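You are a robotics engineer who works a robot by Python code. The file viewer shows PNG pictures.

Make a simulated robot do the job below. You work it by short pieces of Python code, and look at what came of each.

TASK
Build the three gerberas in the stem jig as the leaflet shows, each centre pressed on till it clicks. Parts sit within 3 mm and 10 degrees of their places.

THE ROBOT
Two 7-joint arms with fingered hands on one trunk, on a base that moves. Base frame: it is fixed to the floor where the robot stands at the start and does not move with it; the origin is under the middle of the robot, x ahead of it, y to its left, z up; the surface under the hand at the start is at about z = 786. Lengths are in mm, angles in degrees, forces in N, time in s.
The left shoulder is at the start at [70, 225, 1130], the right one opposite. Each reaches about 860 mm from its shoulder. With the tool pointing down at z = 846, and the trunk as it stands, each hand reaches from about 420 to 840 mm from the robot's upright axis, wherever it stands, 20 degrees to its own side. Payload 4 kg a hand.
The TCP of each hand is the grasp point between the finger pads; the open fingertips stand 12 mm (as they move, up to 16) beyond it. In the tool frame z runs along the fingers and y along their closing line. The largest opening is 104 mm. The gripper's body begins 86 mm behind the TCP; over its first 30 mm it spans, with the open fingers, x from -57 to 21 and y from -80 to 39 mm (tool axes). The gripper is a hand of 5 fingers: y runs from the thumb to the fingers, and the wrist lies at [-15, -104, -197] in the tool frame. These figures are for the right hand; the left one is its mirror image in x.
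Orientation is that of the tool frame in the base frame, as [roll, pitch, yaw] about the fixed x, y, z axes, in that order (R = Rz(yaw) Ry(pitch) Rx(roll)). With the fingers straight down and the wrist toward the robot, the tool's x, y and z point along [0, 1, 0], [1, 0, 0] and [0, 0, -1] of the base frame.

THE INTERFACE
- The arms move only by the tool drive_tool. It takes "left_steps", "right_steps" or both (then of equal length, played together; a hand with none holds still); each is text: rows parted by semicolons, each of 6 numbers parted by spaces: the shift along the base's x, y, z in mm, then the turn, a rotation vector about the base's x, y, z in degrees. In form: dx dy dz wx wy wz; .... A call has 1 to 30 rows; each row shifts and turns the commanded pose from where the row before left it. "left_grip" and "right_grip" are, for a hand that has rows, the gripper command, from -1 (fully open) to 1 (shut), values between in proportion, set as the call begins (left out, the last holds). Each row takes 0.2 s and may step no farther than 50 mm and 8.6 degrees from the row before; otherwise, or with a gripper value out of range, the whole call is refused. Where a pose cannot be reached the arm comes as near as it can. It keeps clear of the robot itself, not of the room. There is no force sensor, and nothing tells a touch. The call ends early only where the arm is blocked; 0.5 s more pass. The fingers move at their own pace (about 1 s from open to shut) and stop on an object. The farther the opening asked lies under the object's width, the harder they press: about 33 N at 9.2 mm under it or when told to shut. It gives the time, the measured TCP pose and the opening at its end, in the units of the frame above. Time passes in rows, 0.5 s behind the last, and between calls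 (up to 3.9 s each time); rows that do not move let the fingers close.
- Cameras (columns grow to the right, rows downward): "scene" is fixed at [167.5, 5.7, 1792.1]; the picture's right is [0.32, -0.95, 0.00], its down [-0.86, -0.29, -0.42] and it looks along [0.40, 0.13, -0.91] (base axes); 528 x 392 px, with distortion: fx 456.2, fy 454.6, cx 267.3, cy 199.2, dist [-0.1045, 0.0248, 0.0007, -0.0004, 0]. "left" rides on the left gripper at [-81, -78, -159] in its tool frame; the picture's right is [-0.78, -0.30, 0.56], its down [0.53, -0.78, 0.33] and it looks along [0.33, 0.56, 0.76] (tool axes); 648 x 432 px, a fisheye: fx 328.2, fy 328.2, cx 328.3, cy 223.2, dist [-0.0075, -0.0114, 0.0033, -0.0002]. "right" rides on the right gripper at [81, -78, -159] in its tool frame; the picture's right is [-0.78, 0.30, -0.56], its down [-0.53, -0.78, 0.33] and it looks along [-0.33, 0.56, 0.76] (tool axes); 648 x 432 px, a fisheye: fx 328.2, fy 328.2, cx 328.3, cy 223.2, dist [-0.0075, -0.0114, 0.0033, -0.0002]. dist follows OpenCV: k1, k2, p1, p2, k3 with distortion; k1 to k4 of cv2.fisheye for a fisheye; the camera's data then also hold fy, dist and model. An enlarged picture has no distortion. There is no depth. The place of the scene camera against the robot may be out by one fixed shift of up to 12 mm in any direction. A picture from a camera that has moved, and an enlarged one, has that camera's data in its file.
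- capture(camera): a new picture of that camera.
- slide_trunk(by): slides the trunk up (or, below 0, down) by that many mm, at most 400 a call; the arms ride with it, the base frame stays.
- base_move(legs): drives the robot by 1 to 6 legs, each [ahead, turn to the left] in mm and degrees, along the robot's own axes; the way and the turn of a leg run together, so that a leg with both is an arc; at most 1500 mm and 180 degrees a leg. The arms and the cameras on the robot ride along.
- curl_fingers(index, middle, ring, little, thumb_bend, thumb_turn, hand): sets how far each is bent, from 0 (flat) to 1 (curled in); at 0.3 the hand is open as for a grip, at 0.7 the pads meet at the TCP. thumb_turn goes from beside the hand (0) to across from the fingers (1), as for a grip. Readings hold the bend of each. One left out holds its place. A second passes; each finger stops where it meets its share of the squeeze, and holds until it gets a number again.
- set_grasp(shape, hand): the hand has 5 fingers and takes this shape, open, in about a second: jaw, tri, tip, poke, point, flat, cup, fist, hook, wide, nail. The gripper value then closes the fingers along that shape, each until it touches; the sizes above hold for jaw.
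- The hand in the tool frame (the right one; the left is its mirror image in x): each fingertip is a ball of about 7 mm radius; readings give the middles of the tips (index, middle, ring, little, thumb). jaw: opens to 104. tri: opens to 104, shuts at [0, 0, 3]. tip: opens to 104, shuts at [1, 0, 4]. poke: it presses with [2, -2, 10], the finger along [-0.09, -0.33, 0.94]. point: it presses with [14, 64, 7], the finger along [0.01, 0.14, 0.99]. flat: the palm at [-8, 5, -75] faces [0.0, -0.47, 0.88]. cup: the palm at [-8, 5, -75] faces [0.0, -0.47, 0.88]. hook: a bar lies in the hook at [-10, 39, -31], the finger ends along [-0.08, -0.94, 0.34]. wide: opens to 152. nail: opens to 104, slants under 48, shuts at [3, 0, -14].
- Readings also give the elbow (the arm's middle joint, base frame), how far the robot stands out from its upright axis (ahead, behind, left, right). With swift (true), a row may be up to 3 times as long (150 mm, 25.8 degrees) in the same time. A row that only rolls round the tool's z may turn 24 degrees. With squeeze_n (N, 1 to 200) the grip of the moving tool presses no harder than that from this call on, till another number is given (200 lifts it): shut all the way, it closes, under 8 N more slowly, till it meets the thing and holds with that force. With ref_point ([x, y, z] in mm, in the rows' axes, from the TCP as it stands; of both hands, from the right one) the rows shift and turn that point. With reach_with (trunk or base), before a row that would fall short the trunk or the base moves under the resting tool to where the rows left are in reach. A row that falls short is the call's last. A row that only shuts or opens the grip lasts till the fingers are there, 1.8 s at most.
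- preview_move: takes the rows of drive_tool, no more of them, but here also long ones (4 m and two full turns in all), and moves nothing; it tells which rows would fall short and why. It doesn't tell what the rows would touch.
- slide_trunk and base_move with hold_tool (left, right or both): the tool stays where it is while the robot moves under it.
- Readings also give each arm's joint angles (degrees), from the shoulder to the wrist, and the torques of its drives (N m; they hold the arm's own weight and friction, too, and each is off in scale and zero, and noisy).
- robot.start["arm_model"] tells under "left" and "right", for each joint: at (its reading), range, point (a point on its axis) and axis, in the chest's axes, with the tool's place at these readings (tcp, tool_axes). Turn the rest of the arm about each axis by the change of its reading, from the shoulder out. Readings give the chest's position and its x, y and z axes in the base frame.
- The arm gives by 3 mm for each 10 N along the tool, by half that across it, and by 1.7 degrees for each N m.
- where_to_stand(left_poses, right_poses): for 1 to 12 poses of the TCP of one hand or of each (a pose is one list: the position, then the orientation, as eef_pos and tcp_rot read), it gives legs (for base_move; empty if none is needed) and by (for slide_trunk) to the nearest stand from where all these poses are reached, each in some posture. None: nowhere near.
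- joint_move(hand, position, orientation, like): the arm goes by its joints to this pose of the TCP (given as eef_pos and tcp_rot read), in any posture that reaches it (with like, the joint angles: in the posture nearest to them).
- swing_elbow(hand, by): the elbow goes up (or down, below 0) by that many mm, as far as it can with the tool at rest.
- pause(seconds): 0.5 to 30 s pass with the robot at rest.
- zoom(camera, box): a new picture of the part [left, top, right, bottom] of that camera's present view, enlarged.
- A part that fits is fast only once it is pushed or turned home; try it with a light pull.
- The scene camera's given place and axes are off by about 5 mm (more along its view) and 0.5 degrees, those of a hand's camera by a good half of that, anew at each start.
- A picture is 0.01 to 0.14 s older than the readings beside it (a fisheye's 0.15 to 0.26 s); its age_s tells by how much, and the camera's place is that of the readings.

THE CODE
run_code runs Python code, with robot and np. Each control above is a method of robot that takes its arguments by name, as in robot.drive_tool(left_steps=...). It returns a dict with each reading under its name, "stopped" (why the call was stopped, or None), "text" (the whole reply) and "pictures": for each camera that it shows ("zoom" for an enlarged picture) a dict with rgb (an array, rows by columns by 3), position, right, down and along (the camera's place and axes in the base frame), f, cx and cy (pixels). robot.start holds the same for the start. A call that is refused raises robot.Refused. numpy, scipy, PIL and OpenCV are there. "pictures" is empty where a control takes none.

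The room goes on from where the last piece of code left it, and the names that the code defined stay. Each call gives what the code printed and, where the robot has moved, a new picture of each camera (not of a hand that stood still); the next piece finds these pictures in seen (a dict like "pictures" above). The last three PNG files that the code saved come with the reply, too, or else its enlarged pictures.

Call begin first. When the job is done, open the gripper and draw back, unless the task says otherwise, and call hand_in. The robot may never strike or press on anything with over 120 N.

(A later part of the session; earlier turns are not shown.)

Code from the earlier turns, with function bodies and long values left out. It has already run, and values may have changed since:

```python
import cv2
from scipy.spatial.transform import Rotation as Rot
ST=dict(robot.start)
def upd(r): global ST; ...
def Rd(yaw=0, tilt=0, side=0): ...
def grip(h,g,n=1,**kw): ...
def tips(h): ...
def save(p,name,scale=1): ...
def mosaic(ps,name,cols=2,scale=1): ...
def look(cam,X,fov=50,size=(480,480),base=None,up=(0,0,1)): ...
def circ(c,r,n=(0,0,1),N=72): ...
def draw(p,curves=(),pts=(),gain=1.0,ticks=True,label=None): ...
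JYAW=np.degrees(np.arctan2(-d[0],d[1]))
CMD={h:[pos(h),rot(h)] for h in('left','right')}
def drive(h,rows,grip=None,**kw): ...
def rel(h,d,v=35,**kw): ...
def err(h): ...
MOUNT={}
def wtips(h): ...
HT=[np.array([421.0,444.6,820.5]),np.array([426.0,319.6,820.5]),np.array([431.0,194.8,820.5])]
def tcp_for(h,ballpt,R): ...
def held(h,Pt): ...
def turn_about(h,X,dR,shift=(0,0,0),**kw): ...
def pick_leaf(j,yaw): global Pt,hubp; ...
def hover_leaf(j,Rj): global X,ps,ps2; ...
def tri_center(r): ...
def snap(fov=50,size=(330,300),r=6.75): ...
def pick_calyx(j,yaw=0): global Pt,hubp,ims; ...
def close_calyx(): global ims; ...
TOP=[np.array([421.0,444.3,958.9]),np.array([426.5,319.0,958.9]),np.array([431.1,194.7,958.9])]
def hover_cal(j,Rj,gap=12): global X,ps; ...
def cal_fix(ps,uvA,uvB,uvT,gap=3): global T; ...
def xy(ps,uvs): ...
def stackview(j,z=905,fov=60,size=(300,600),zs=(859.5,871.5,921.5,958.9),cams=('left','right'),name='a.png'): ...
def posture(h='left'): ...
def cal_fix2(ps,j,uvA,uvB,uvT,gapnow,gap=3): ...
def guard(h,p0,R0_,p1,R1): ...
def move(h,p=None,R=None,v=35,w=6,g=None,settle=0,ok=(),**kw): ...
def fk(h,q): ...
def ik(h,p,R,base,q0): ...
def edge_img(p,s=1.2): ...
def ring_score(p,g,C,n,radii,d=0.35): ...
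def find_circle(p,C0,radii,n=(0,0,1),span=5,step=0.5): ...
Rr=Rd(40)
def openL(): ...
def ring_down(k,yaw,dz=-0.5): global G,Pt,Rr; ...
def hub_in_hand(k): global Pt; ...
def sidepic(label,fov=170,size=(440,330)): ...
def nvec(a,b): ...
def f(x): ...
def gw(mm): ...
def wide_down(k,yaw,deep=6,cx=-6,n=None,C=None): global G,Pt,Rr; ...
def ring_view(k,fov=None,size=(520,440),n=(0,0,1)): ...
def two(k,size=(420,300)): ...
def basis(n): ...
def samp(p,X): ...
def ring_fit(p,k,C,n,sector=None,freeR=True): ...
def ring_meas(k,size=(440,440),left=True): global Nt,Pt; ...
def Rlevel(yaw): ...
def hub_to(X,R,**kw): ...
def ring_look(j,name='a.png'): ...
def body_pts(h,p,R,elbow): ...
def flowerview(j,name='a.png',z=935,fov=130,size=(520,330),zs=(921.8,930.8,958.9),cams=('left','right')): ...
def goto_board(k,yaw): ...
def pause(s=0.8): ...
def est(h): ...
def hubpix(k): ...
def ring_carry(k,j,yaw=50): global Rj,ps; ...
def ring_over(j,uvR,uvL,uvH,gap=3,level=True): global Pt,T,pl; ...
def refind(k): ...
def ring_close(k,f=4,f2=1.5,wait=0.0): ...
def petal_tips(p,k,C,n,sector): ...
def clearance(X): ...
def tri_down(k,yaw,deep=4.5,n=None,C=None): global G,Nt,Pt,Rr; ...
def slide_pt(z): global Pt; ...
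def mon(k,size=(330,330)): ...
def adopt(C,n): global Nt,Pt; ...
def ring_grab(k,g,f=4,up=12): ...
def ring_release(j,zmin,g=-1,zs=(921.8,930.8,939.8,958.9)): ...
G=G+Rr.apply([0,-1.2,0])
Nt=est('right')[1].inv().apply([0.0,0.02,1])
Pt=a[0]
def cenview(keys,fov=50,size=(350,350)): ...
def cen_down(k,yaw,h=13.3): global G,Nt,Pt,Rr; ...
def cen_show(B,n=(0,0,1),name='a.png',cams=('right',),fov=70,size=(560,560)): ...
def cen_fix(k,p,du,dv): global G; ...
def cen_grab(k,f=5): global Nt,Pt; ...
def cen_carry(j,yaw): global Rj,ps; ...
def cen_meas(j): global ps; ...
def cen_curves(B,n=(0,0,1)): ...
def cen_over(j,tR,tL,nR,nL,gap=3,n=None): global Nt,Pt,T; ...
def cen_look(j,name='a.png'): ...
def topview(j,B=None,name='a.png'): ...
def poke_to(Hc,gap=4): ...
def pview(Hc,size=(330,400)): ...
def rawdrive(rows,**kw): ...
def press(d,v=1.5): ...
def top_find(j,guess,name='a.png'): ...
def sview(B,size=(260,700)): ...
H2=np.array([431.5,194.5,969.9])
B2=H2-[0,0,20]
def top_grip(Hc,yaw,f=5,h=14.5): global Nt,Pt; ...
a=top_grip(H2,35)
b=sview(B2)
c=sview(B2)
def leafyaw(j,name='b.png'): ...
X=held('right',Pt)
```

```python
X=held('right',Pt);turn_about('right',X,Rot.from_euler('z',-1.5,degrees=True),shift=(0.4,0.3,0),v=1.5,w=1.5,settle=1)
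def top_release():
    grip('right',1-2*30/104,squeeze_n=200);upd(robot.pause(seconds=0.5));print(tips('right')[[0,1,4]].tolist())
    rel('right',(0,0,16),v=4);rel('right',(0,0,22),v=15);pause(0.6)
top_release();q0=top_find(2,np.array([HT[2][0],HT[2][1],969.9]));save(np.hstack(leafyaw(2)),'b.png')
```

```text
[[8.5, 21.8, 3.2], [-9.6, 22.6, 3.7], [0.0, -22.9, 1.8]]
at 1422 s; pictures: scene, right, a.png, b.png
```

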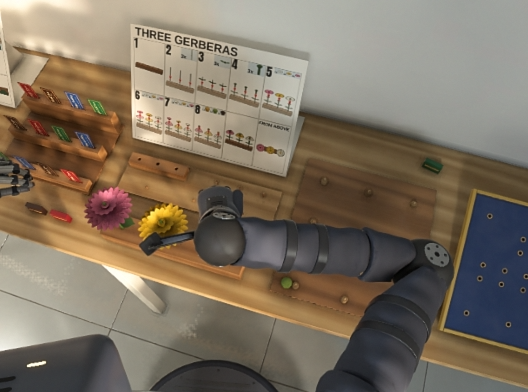

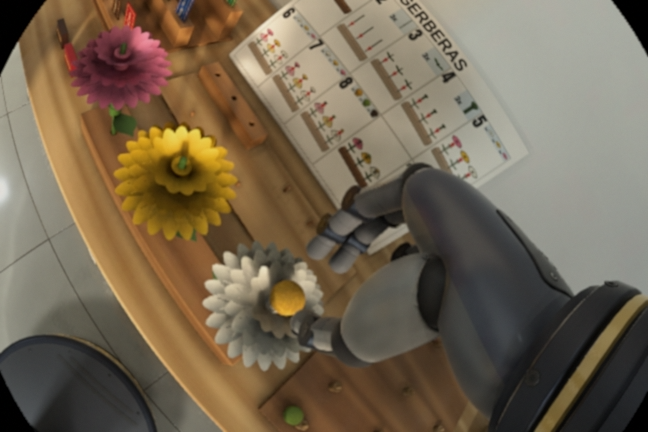

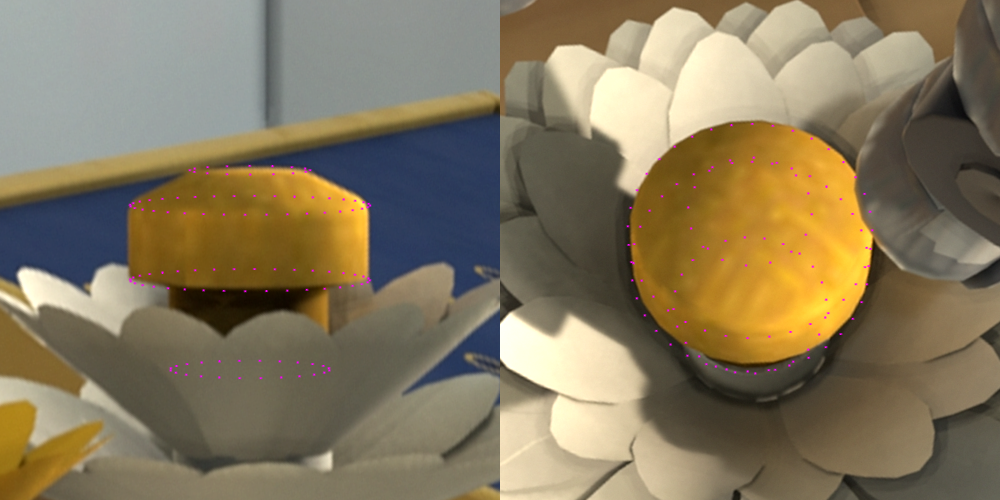

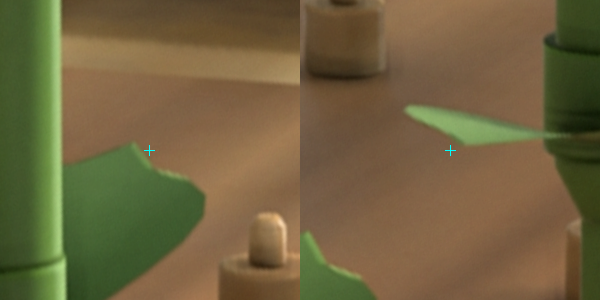

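```python
move('right',[440,46,1006],Rd(20));move('right',[428,46,870],Rd(20),v=30);ps=cen_down('G',20)
```

```text
Traceback (most recent call last):
  File "code213", line 1, in <module>
    move('right',[440,46,1006],Rd(20));move('right',[428,46,870],Rd(20),v=30);ps=cen_down('G',20)
    ~~~~^^^^^^^^^^^^^^^^^^^^^^^^^^^^^^
  File "code93", line 35, in move
    if not t.startswith('every row'): raise RuntimeError(t.split('\n')[0])
                                      ^^^^^^^^^^^^^^^^^^^^^^^^^^^^^^^^^^^^
RuntimeError: right hand would fall short: row 4 (row 4: joint 4 at its end (1 is at the shoulder); short by 11.0 mm and 1.0 degrees; the last pose is in reach with the trunk moved by 50.0 mm; with reach_with the robot looks for a place from which the rows are in reach)
at 1422 s; pictures: scene
```

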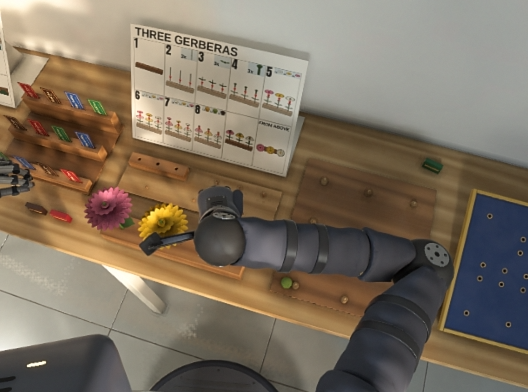

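```python
move('right',[495,55,1002],Rd(28));move('right',[450,46,880],Rd(22),v=30);ps=cen_down('G',22);print(ST['right_joint angles'])
```

```text
[[8.9, 25.4, 3.9], [-9.1, 26.2, 3.7], [0.4, -26.4, 3.2]] [-0.54  1.04 -0.14  0.13  0.05 -0.07]
[36.1, 59.9, -79.3, 130.7, 9.7, -67.2, 76.0]
at 1428 s; pictures: scene, right, a.png
```

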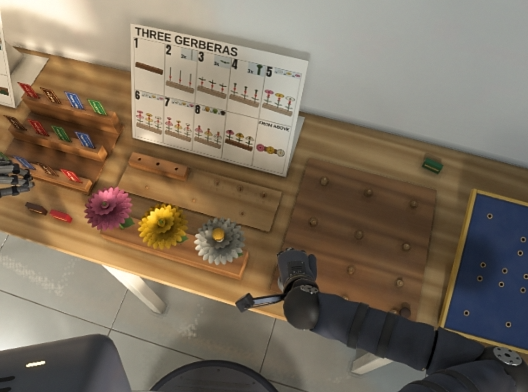

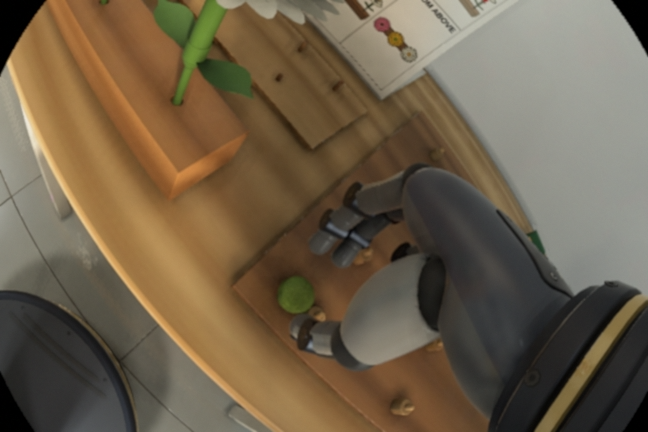

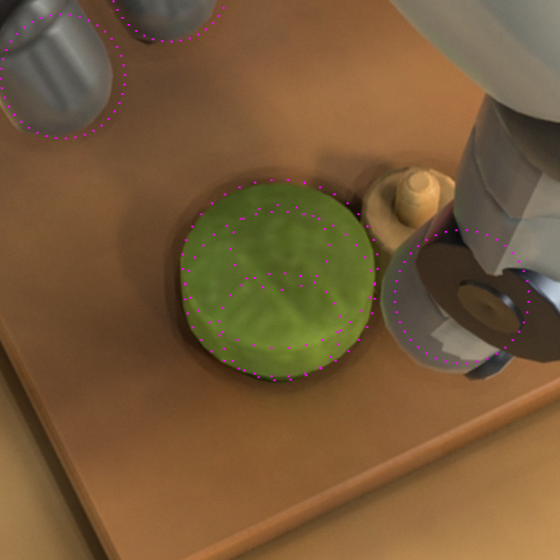

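```python
cen_fix('G',ps[0],-2,1)
move('right',G+[0,0,10],Rr,v=6);move('right',G,Rr,v=4);pause();print(err('right'),wtips('right')[[0,1,4]]);cen_grab('G')
```

```text
fix [-0.02  0.29  0.  ]
[ 0.88 -0.36  0.07  0.13  0.05 -0.07] [[446.48  63.86 798.95]
 [453.96  47.46 799.13]
 [401.62  36.6  799.64]]
[[9.3, 16.6, 4.9], [-8.6, 16.4, 3.4], [-0.2, -15.6, 2.8]] 14.5
[[9.9, 15.1, 3.8], [-7.6, 15.2, 4.2], [-0.2, -15.6, 2.8]] 14.4
[[9.9, 15.1, 3.8], [-7.6, 15.2, 4.2], [-0.2, -15.6, 2.8]] 14.4
[ 0.46  0.11 16.84]
at 1436 s; pictures: scene, right, a.png
```

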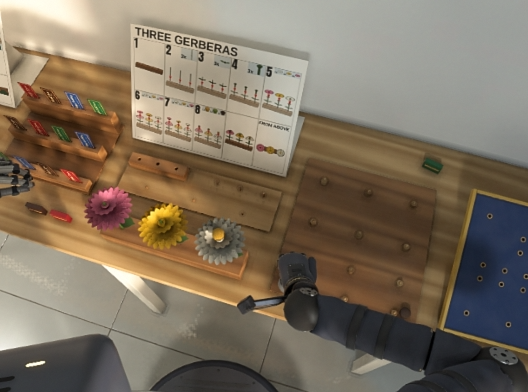

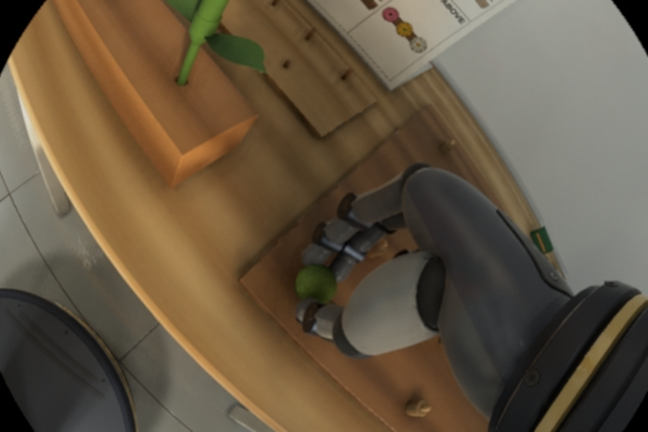

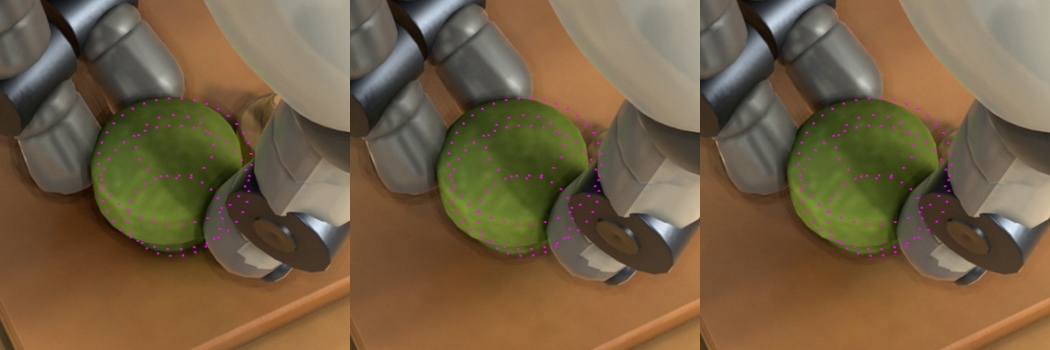

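```python
Pt=Pt+[1.2,1.3,0];cen_carry(1,42)
```

```text
[69.7, 17.3, -75.7, 108.5, 42.0, -83.7, 57.6] [[8.5, 15.7, 4.3], [-7.6, 15.2, 4.2], [-0.2, -15.6, 2.8]] [464.79 315.2  985.2 ]
at 1443 s; pictures: scene, right, a.png
```

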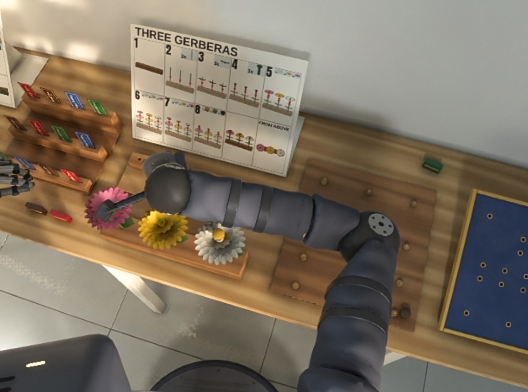

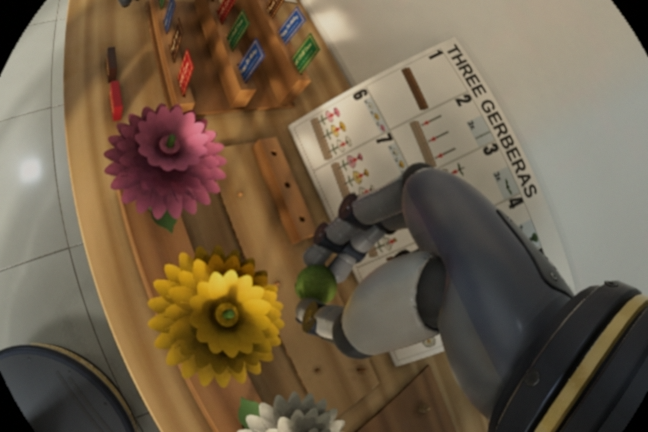

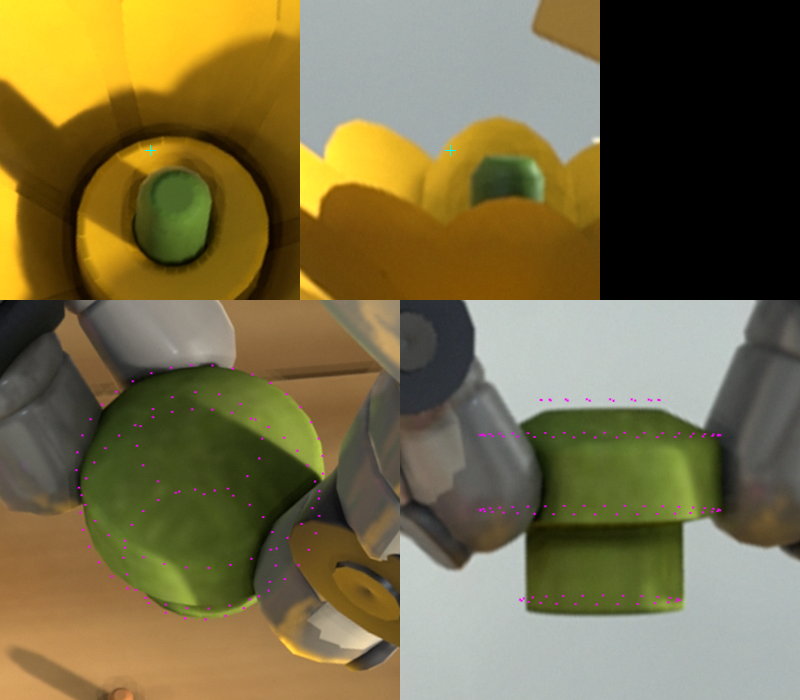

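```python
pl=cen_over(1,(174,193),(508,159),(206,551),(605,609))
```

```text
tip [422.61 317.08 958.25] [0.36 0.36] neck [465.07 314.34 984.36] [ 0.28 -0.86 -0.84] [0.38 0.38]
neck-tip [ 0.81 -0.17  2.81] [ 1.11 -0.3  -0.29 -0.15 -0.13  0.05] [[8.5, 15.7, 4.3], [-8.0, 15.0, 3.1], [-0.2, -15.6, 2.8]]
at 1446 s; pictures: scene, right, a.png
```

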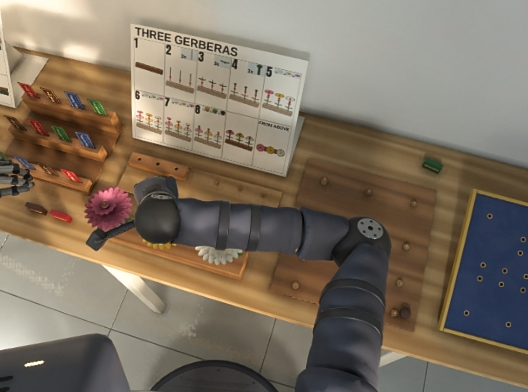

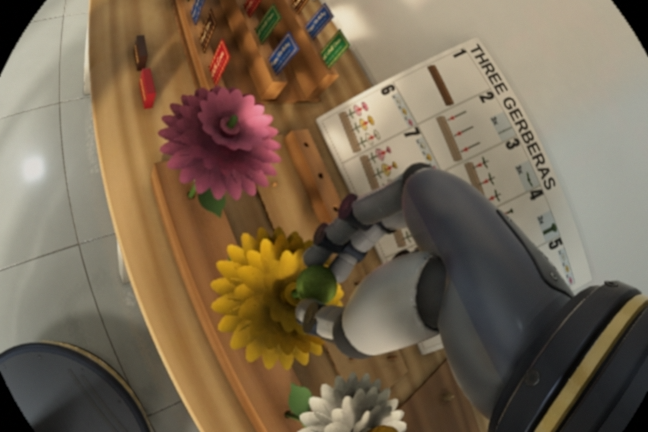

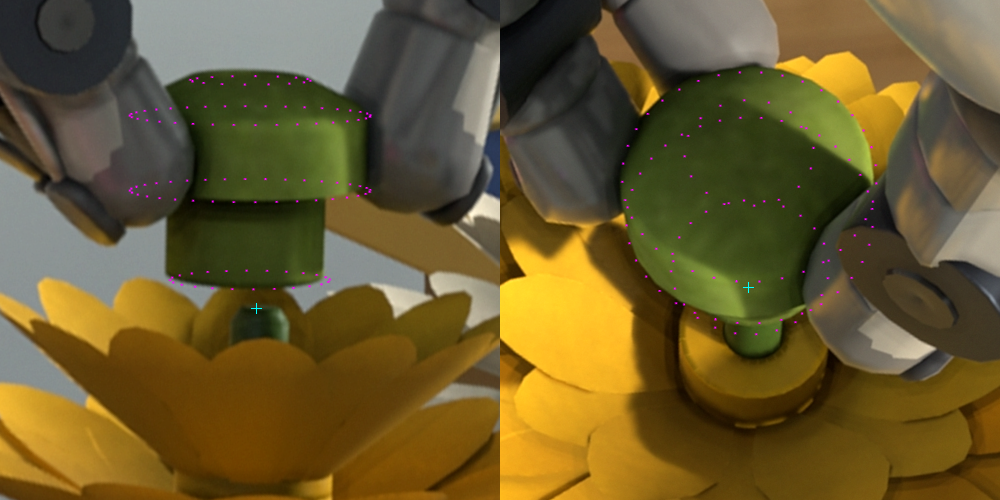

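```python
rel('right',(-1.4,-0.7,-0.8),v=2,settle=1);pause(0.5);pl=cen_look(1)
```

```text
neck-tip [-0.5  -0.58  2.14] [ 0.43  0.42  0.15 -0.   -0.1  -0.03] [[8.5, 15.7, 4.3], [-8.0, 15.0, 4.4], [0.0, -15.8, 3.9]]
at 1447 s; pictures: scene, a.png
```

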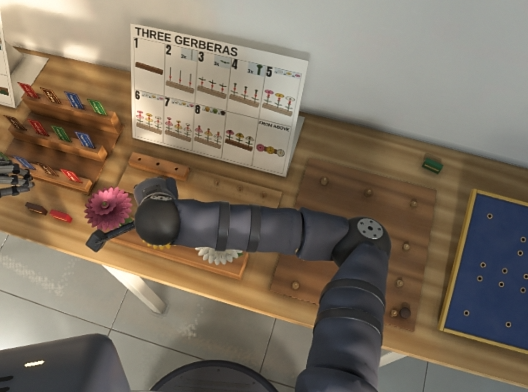

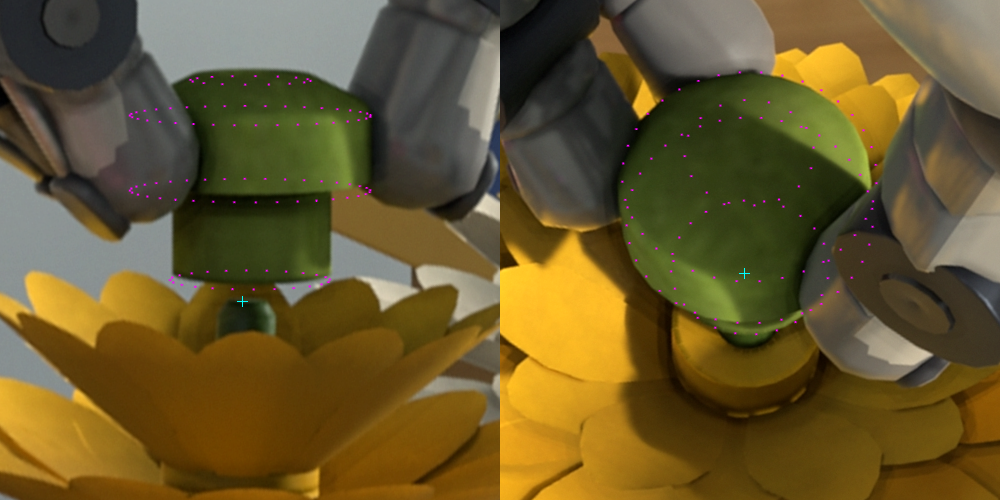

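```python
rel('right',(0.5,0.2,-8),v=1.6,settle=1);pause(0.5);pl=cen_look(1);print(ST['right_joint torques'])
```

```text
neck-tip [-0.29 -1.1  -5.58] [-0.4  -1.1   0.52 -0.1  -0.06 -0.02] [[8.5, 15.7, 4.3], [-8.0, 15.0, 4.4], [0.0, -15.8, 3.9]]
[11.75, -0.3, 5.75, 1.68, -0.67, 0.4, -0.07]
at 1449 s; pictures: scene, right, a.png
```

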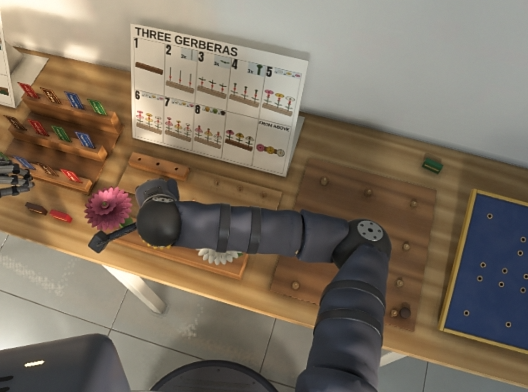

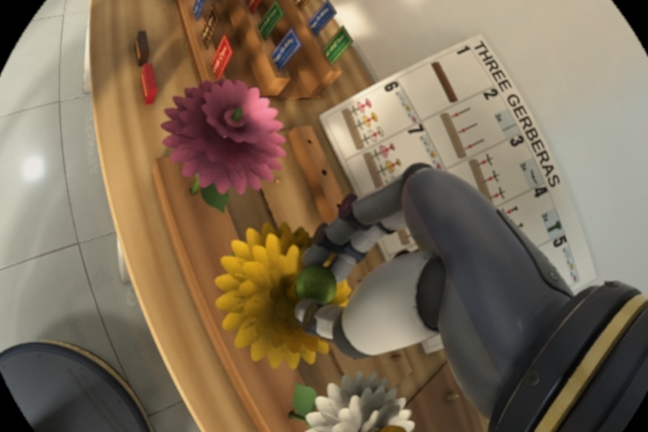

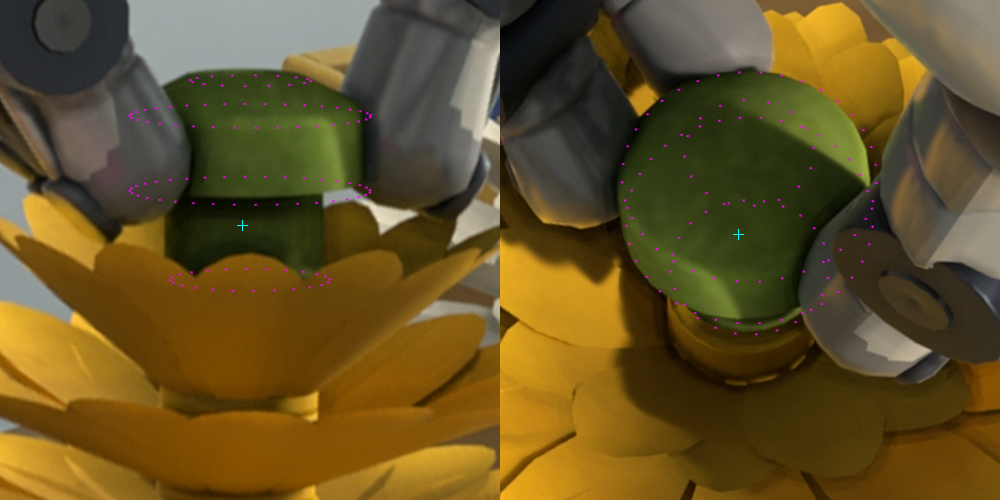

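```python
rel('right',(3.2,3.0,0),v=1.5,settle=1);press(3,1.5);a=sview(np.array([HT[1][0],HT[1][1],949.9]));press(2.2,1.1);b=sview(np.array([HT[1][0],HT[1][1],949.9]));T=TOP[1].copy();pl=cen_look(1,'b.png');mosaic([a,b],'a.png',2)
```

```text
cmd z 967.3 err [-0.8   0.1  -0.48 -0.03  0.    0.18] tip [ 8.5 15.7  4.3] tq [11.48, -0.49, 5.85, 1.77, -0.66, 0.38, -0.08]
cmd z 965.1 err [ 1.5  -0.8   2.12  0.11 -0.    0.18] tip [ 8.5 15.7  4.3] tq [11.04, -0.49, 4.8, 1.21, -0.31, 0.09, -0.16]
neck-tip [ -0.7    0.04 -11.19] [ 1.5  -0.8   2.12  0.11 -0.    0.18] [[8.5, 15.7, 4.3], [-8.0, 15.0, 4.4], [0.0, -15.8, 3.9]]
at 1452 s; pictures: scene, right, b.png, a.png
```

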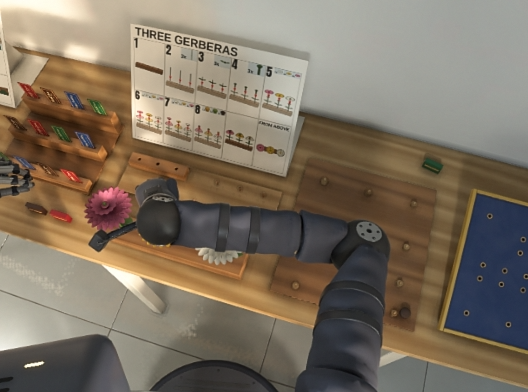

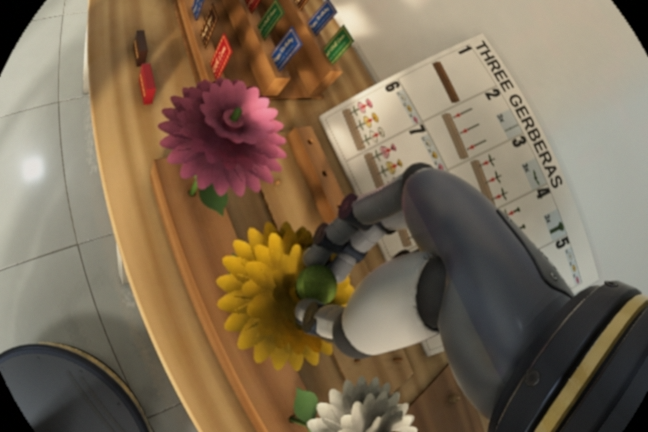

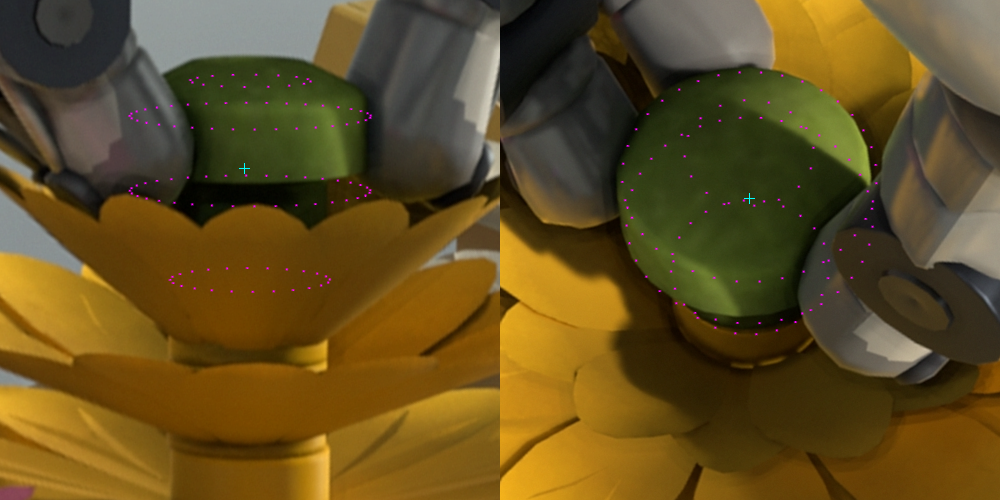

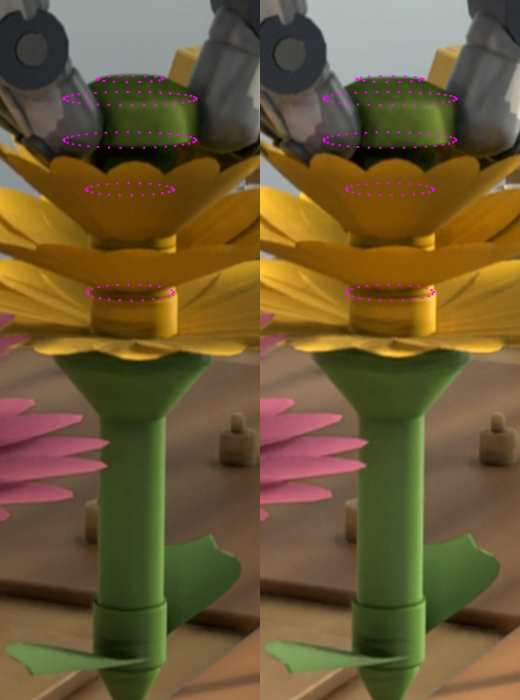

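```python
B1=np.array([HT[1][0],HT[1][1],949.9]);press(-5.5,1.4);c=sview(B1);mosaic([b,c],'a.png',2)
```

```text
cmd z 970.6 err [ 2.6  -0.5   0.02  0.05  0.07  0.18] tip [ 8.5 15.7  4.3] tq [11.76, -0.89, 5.84, 1.61, -0.68, 0.41, -0.08]
at 1453 s; pictures: scene, right, a.png
```

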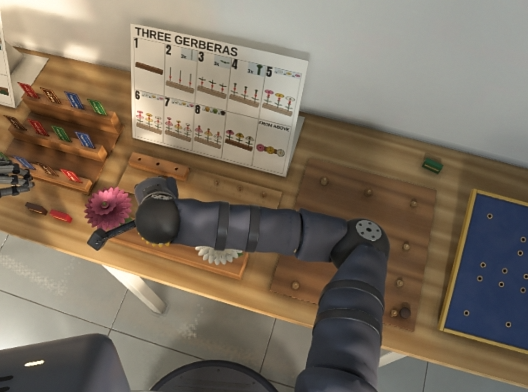

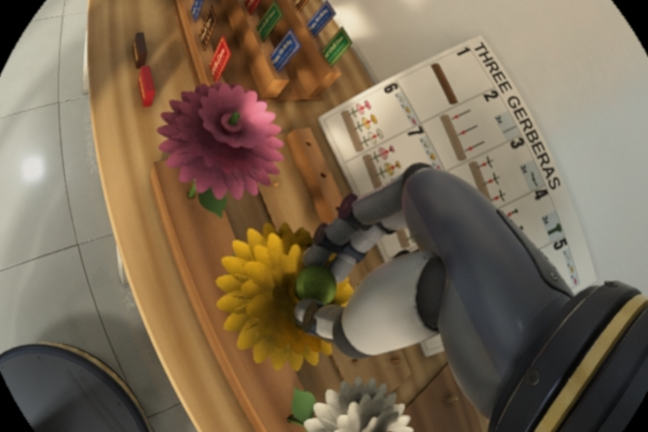

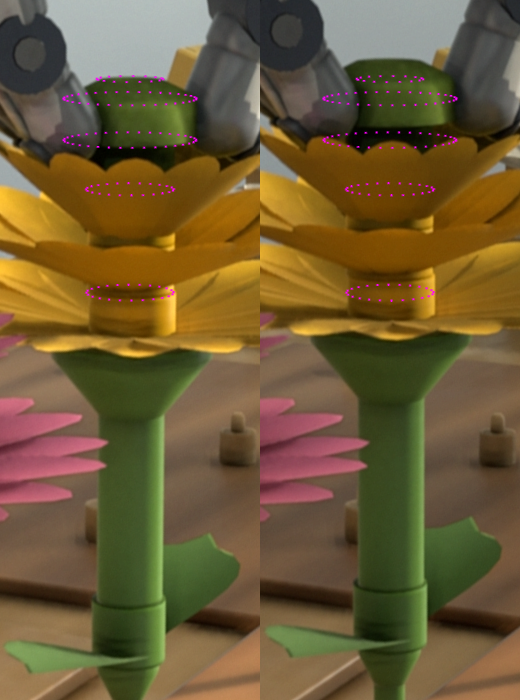

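```python
X=held('right',Pt);turn_about('right',X,Rot.from_euler('z',-5.5,degrees=True),v=1.5,w=1.5)
press(3.6,1.2);upd(robot.pause(seconds=0.5));a=sview(B1)
top_release();q0=top_find(1,B1+[0,0,20]);save(np.hstack(leafyaw(1)),'b.png')
```

```text
cmd z 967.0 err [ 1.37 -0.23  0.72  0.13  0.13  0.08] tip [ 8.5 15.7  4.3] tq [11.34, -0.5, 5.45, 1.72, -0.62, 0.29, -0.1]
[[8.7, 20.4, 3.6], [-9.0, 21.1, 3.9], [0.6, -22.0, 2.8]]
at 1460 s; pictures: scene, right, a.png, b.png
```

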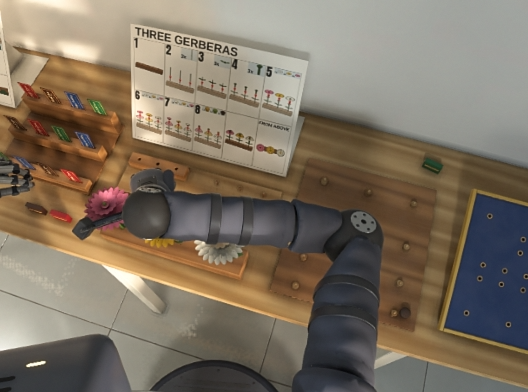

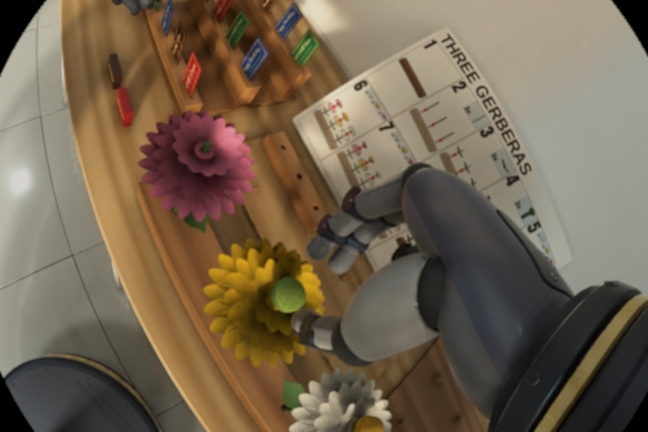

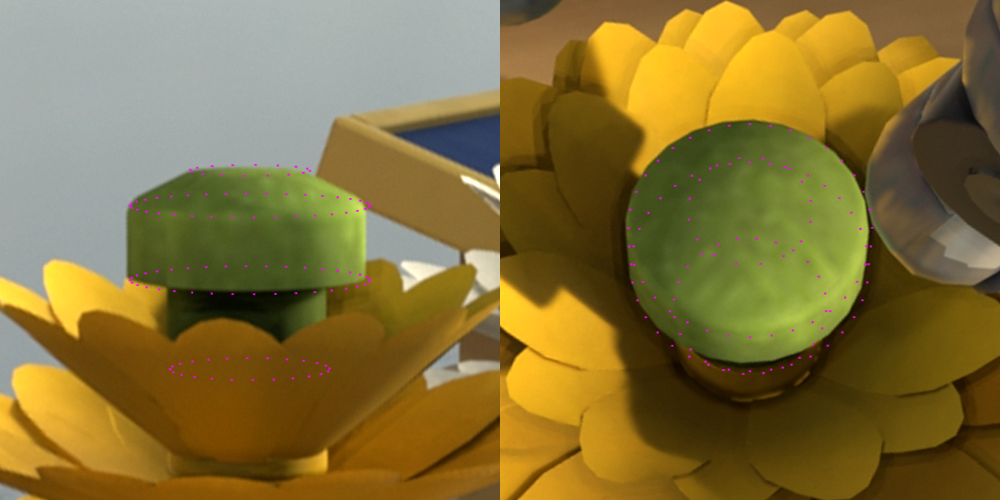

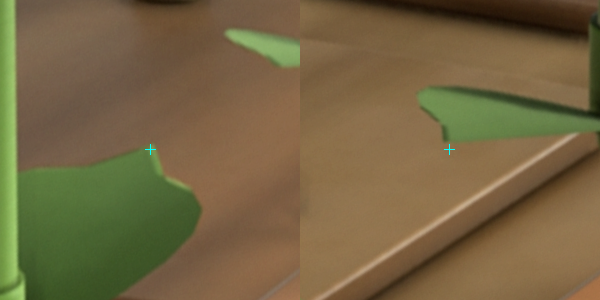

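```python
def poke_to(Hc,gap=4):
    R=CMD['right'][1];b=tips('right')[0];off=est('right')[0]-CMD['right'][0]
    p=np.array(Hc)+[0,0,8+gap]-R.apply(b+[0,3.3,0])-off
    q=CMD['right'][0];move('right',[p[0],p[1],max(q[2],p[2]+12)],v=20);move('right',p+[0,0,10],v=12);move('right',p,v=4,settle=1);pause(0.6)
def pview(Hc,size=(330,400)):
    p=look('left',np.array(Hc)-[0,0,8],40,size);B=np.array([Hc[0],Hc[1],949.9])
    return draw(p,cen_curves(B),gain=1.4)
def firm(Hc,d=8):
    rel('right',(0,0,12),v=12);upd(robot.set_grasp(shape='poke',hand='right'));drive('right',[[0]*6],None,squeeze_n=200)
    poke_to(Hc);ims=[pview(Hc)];print(ST['right_joint torques'])
    press(4+3);ims.append(pview(Hc));press(d-3);ims.append(pview(Hc));press(-(d+7),2.5);upd(robot.pause(seconds=0.6));ims.append(pview(Hc));mosaic(ims,'a.png',4)
    rel('right',(0,0,28),v=14);upd(robot.set_grasp(shape='tri',hand='right'));grip('right',1-2*36/104,squeeze_n=200);pause(0.6)
H1=B1+[0.5,0,20];firm(H1);q0=top_find(1,B1+[0,0,20],'b.png')
```

```text
[11.61, -0.95, 5.71, 1.64, -0.66, 0.33, -0.06]
cmd z 977.9 err [ 0.09  0.77  2.64  0.32 -0.19  0.04] tip [ 2.2 -0.9  2.8] tq [10.18, -0.01, 4.44, 1.1, -0.47, 0.23, -0.11]
cmd z 972.9 err [-0.01  1.07  8.04  0.66 -0.31  0.14] tip [ 1.5 -0.7  3.8] tq [7.04, 1.34, 1.15, 0.0, 0.49, -0.37, -0.24]
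cmd z 987.9 err [-0.21  0.97 -0.26  0.2  -0.03  0.14] tip [ 1.5 -0.7  3.8] tq [11.74, -0.76, 5.63, 1.36, -0.7, 0.33, -0.07]
at 1476 s; pictures: scene, right, a.png, b.png
```

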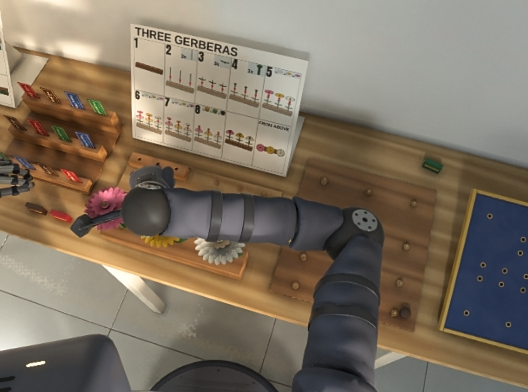

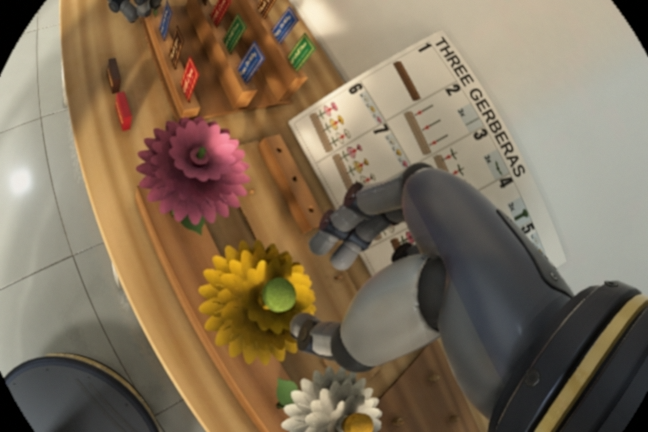

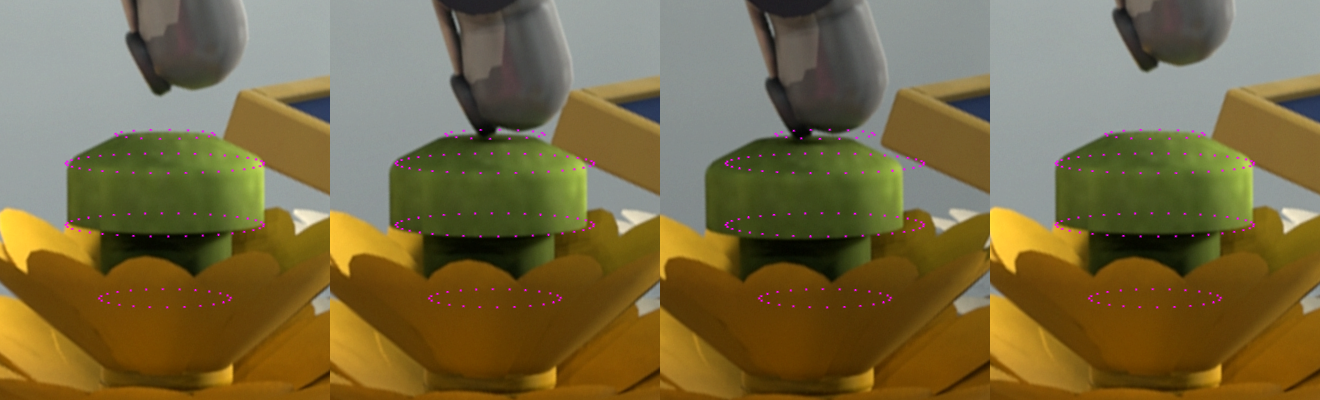

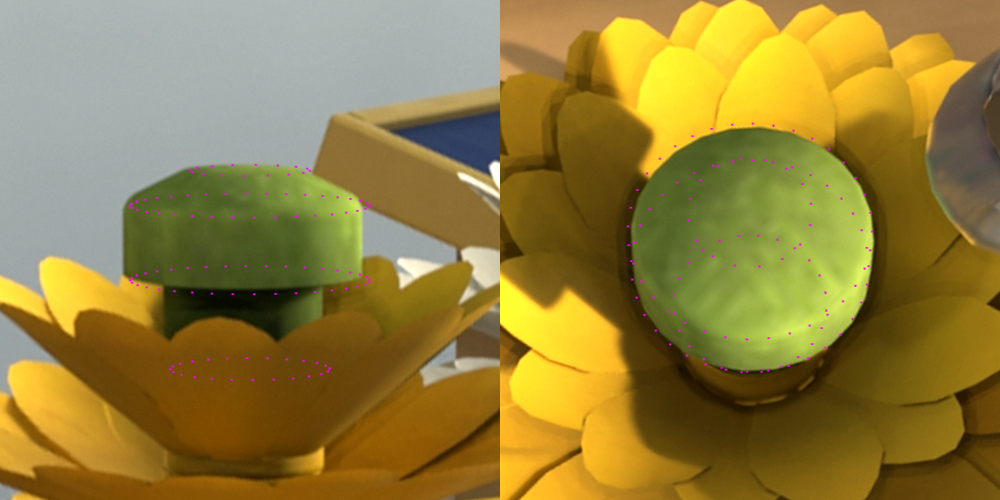

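```python
move('right',[510,200,1015],Rd(38));move('right',[530,-60,970],Rd(30));move('right',[455,-215,870],Rd(15),v=30);ps=cen_down('B',15);print(ST['right_joint angles'])
```

```text
[[9.2, 26.0, 3.5], [-9.4, 25.9, 4.2], [0.4, -27.6, 2.8]] [ 0.74  0.51  0.    0.17 -0.1  -0.07]
[51.2, 99.1, -102.0, 119.1, 5.7, -20.2, 82.9]
at 1484 s; pictures: scene, right, a.png
```

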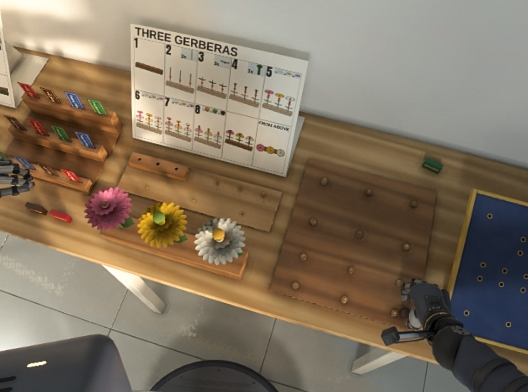

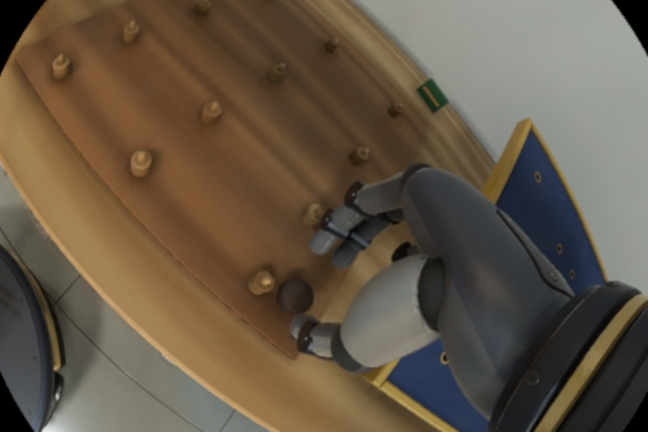

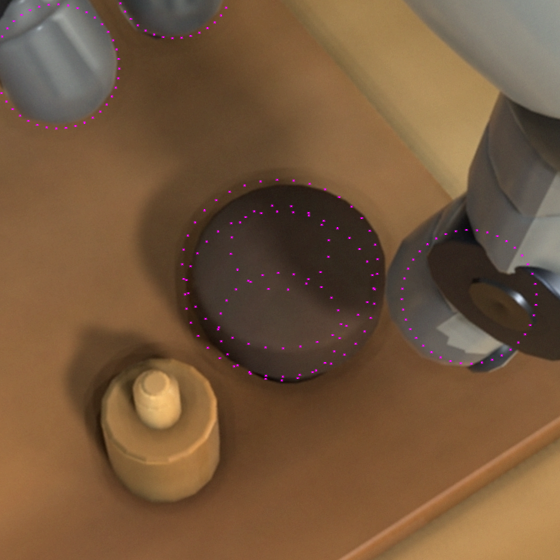

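```python
cen_fix('B',ps[0],8,3)
move('right',G+[0,0,10],Rr,v=6);move('right',G,Rr,v=4);pause();print(err('right'),wtips('right')[[0,1,4]]);cen_grab('B')
```

```text
fix [-0.89 -0.62  0.  ]
[ 0.18  0.26  0.84  0.17 -0.1  -0.07] [[ 465.19 -203.42  800.74]
 [ 469.9  -221.41  800.01]
 [ 415.68 -225.75  801.35]]
[[8.9, 13.8, 4.6], [-9.1, 13.8, 3.1], [0.5, -18.2, 2.9]] 15.7
[[8.9, 13.8, 4.6], [-7.9, 14.4, 3.2], [0.7, -17.9, 2.5]] 17.2
[[8.9, 13.8, 4.6], [-7.9, 14.4, 3.2], [0.7, -17.9, 2.5]] 17.2
[-0.26  0.08 18.19]
at 1493 s; pictures: scene, right, a.png
```

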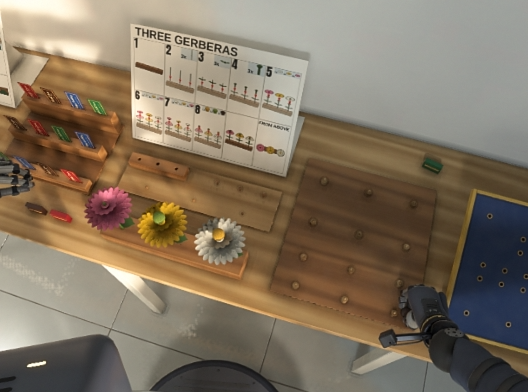

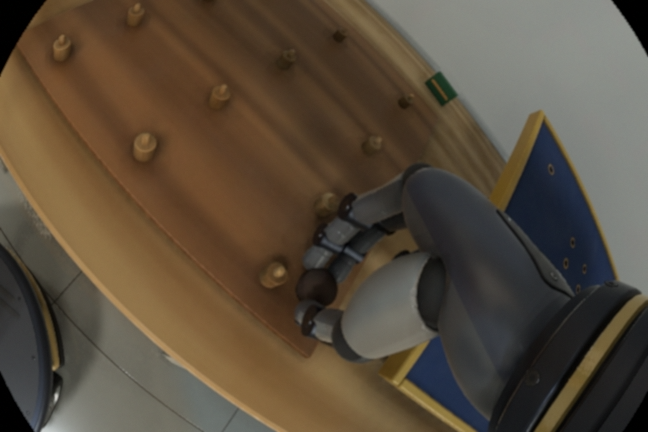

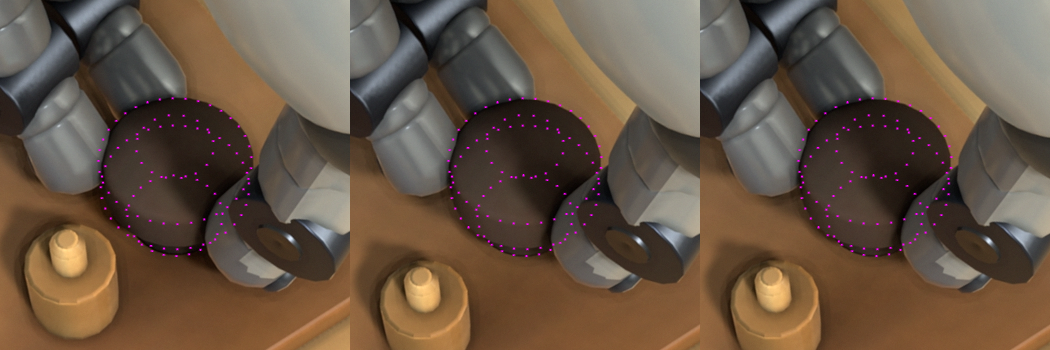

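```python
X=held('right',Pt);hub_to([X[0]+5,X[1]+5,850],CMD['right'][1],v=14)
hub_to([540,-60,960],Rd(30),v=26,w=5);hub_to([530,200,1000],Rd(42),v=28,w=5)
Rj=Rd(48);a=Rj.apply(MOUNT['right'][0]);a[2]=0;a/=np.linalg.norm(a)
hub_to(TOP[0]-a*40+[0,0,26],Rj,v=24,w=5);pause();cen_meas(0)
```

```text
[73.0, -3.6, -77.6, 82.0, 43.2, -75.8, 50.0] [[8.9, 13.8, 4.6], [-9.4, 13.5, 4.1], [1.6, -16.8, 2.8]] [461.43 444.69 984.62]
at 1502 s; pictures: scene, right, a.png
```

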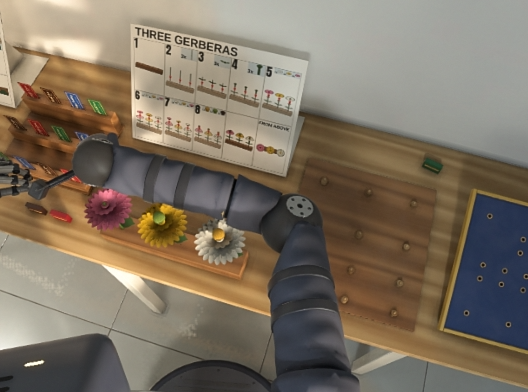

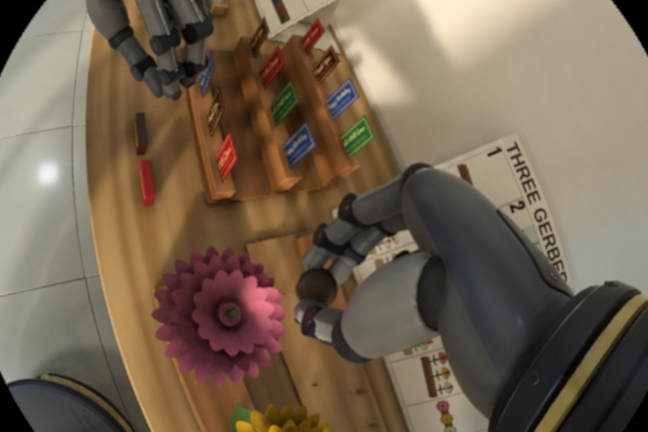

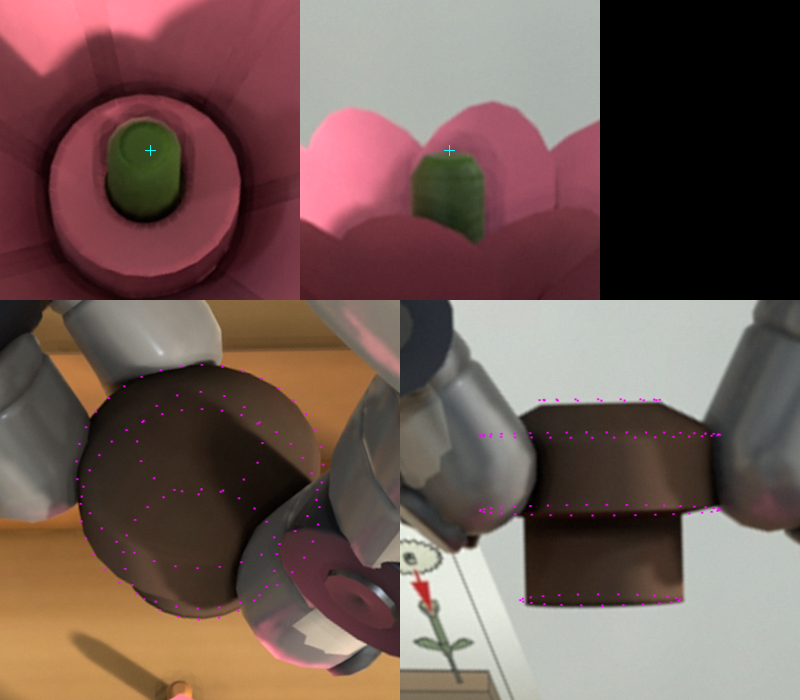

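```python
pl=cen_over(0,(143,143),(448,156),(198,552),(604,602))
```

```text
tip [421.35 444.63 958.49] [0.37 0.37] neck [461.26 444.68 984.5 ] [-0.16 -0.02 -0.12] [0.33 0.33]
neck-tip [-0.95  0.07  2.68] [-1.38 -0.04 -0.68 -0.01  0.14 -0.  ] [[8.9, 13.8, 4.6], [-9.4, 13.5, 4.1], [-0.6, -17.4, 3.2]]
at 1505 s; pictures: scene, right, a.png
```

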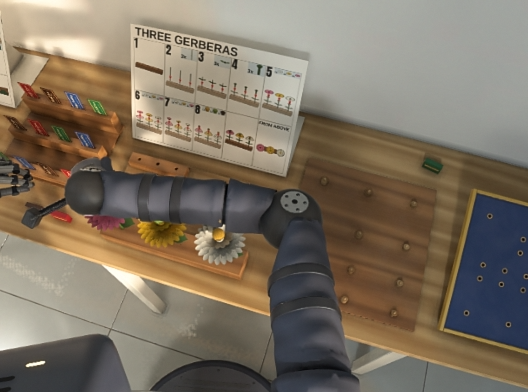

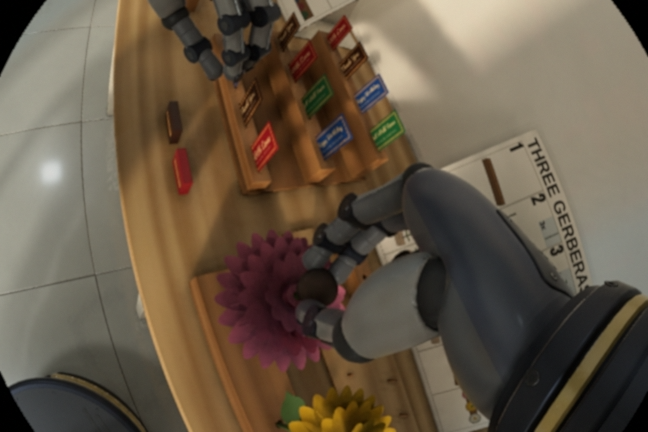

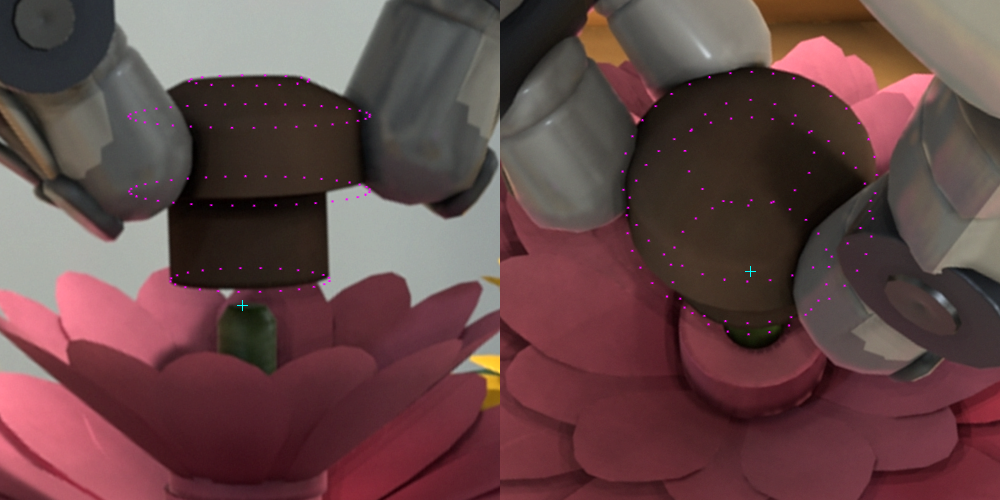

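```python
rel('right',(0.2,-0.2,-8),v=1.6,settle=1);pause(0.5);pl=cen_look(0);print(ST['right_joint torques'])
```

```text
neck-tip [-0.83  0.47 -5.49] [-0.48  1.02 -0.48 -0.01  0.1  -0.  ] [[8.9, 13.8, 4.6], [-9.4, 13.5, 4.1], [1.0, -17.3, 3.1]]
[13.0, -1.17, 6.13, 1.12, -0.6, 0.45, -0.07]
at 1507 s; pictures: scene, right, a.png
```

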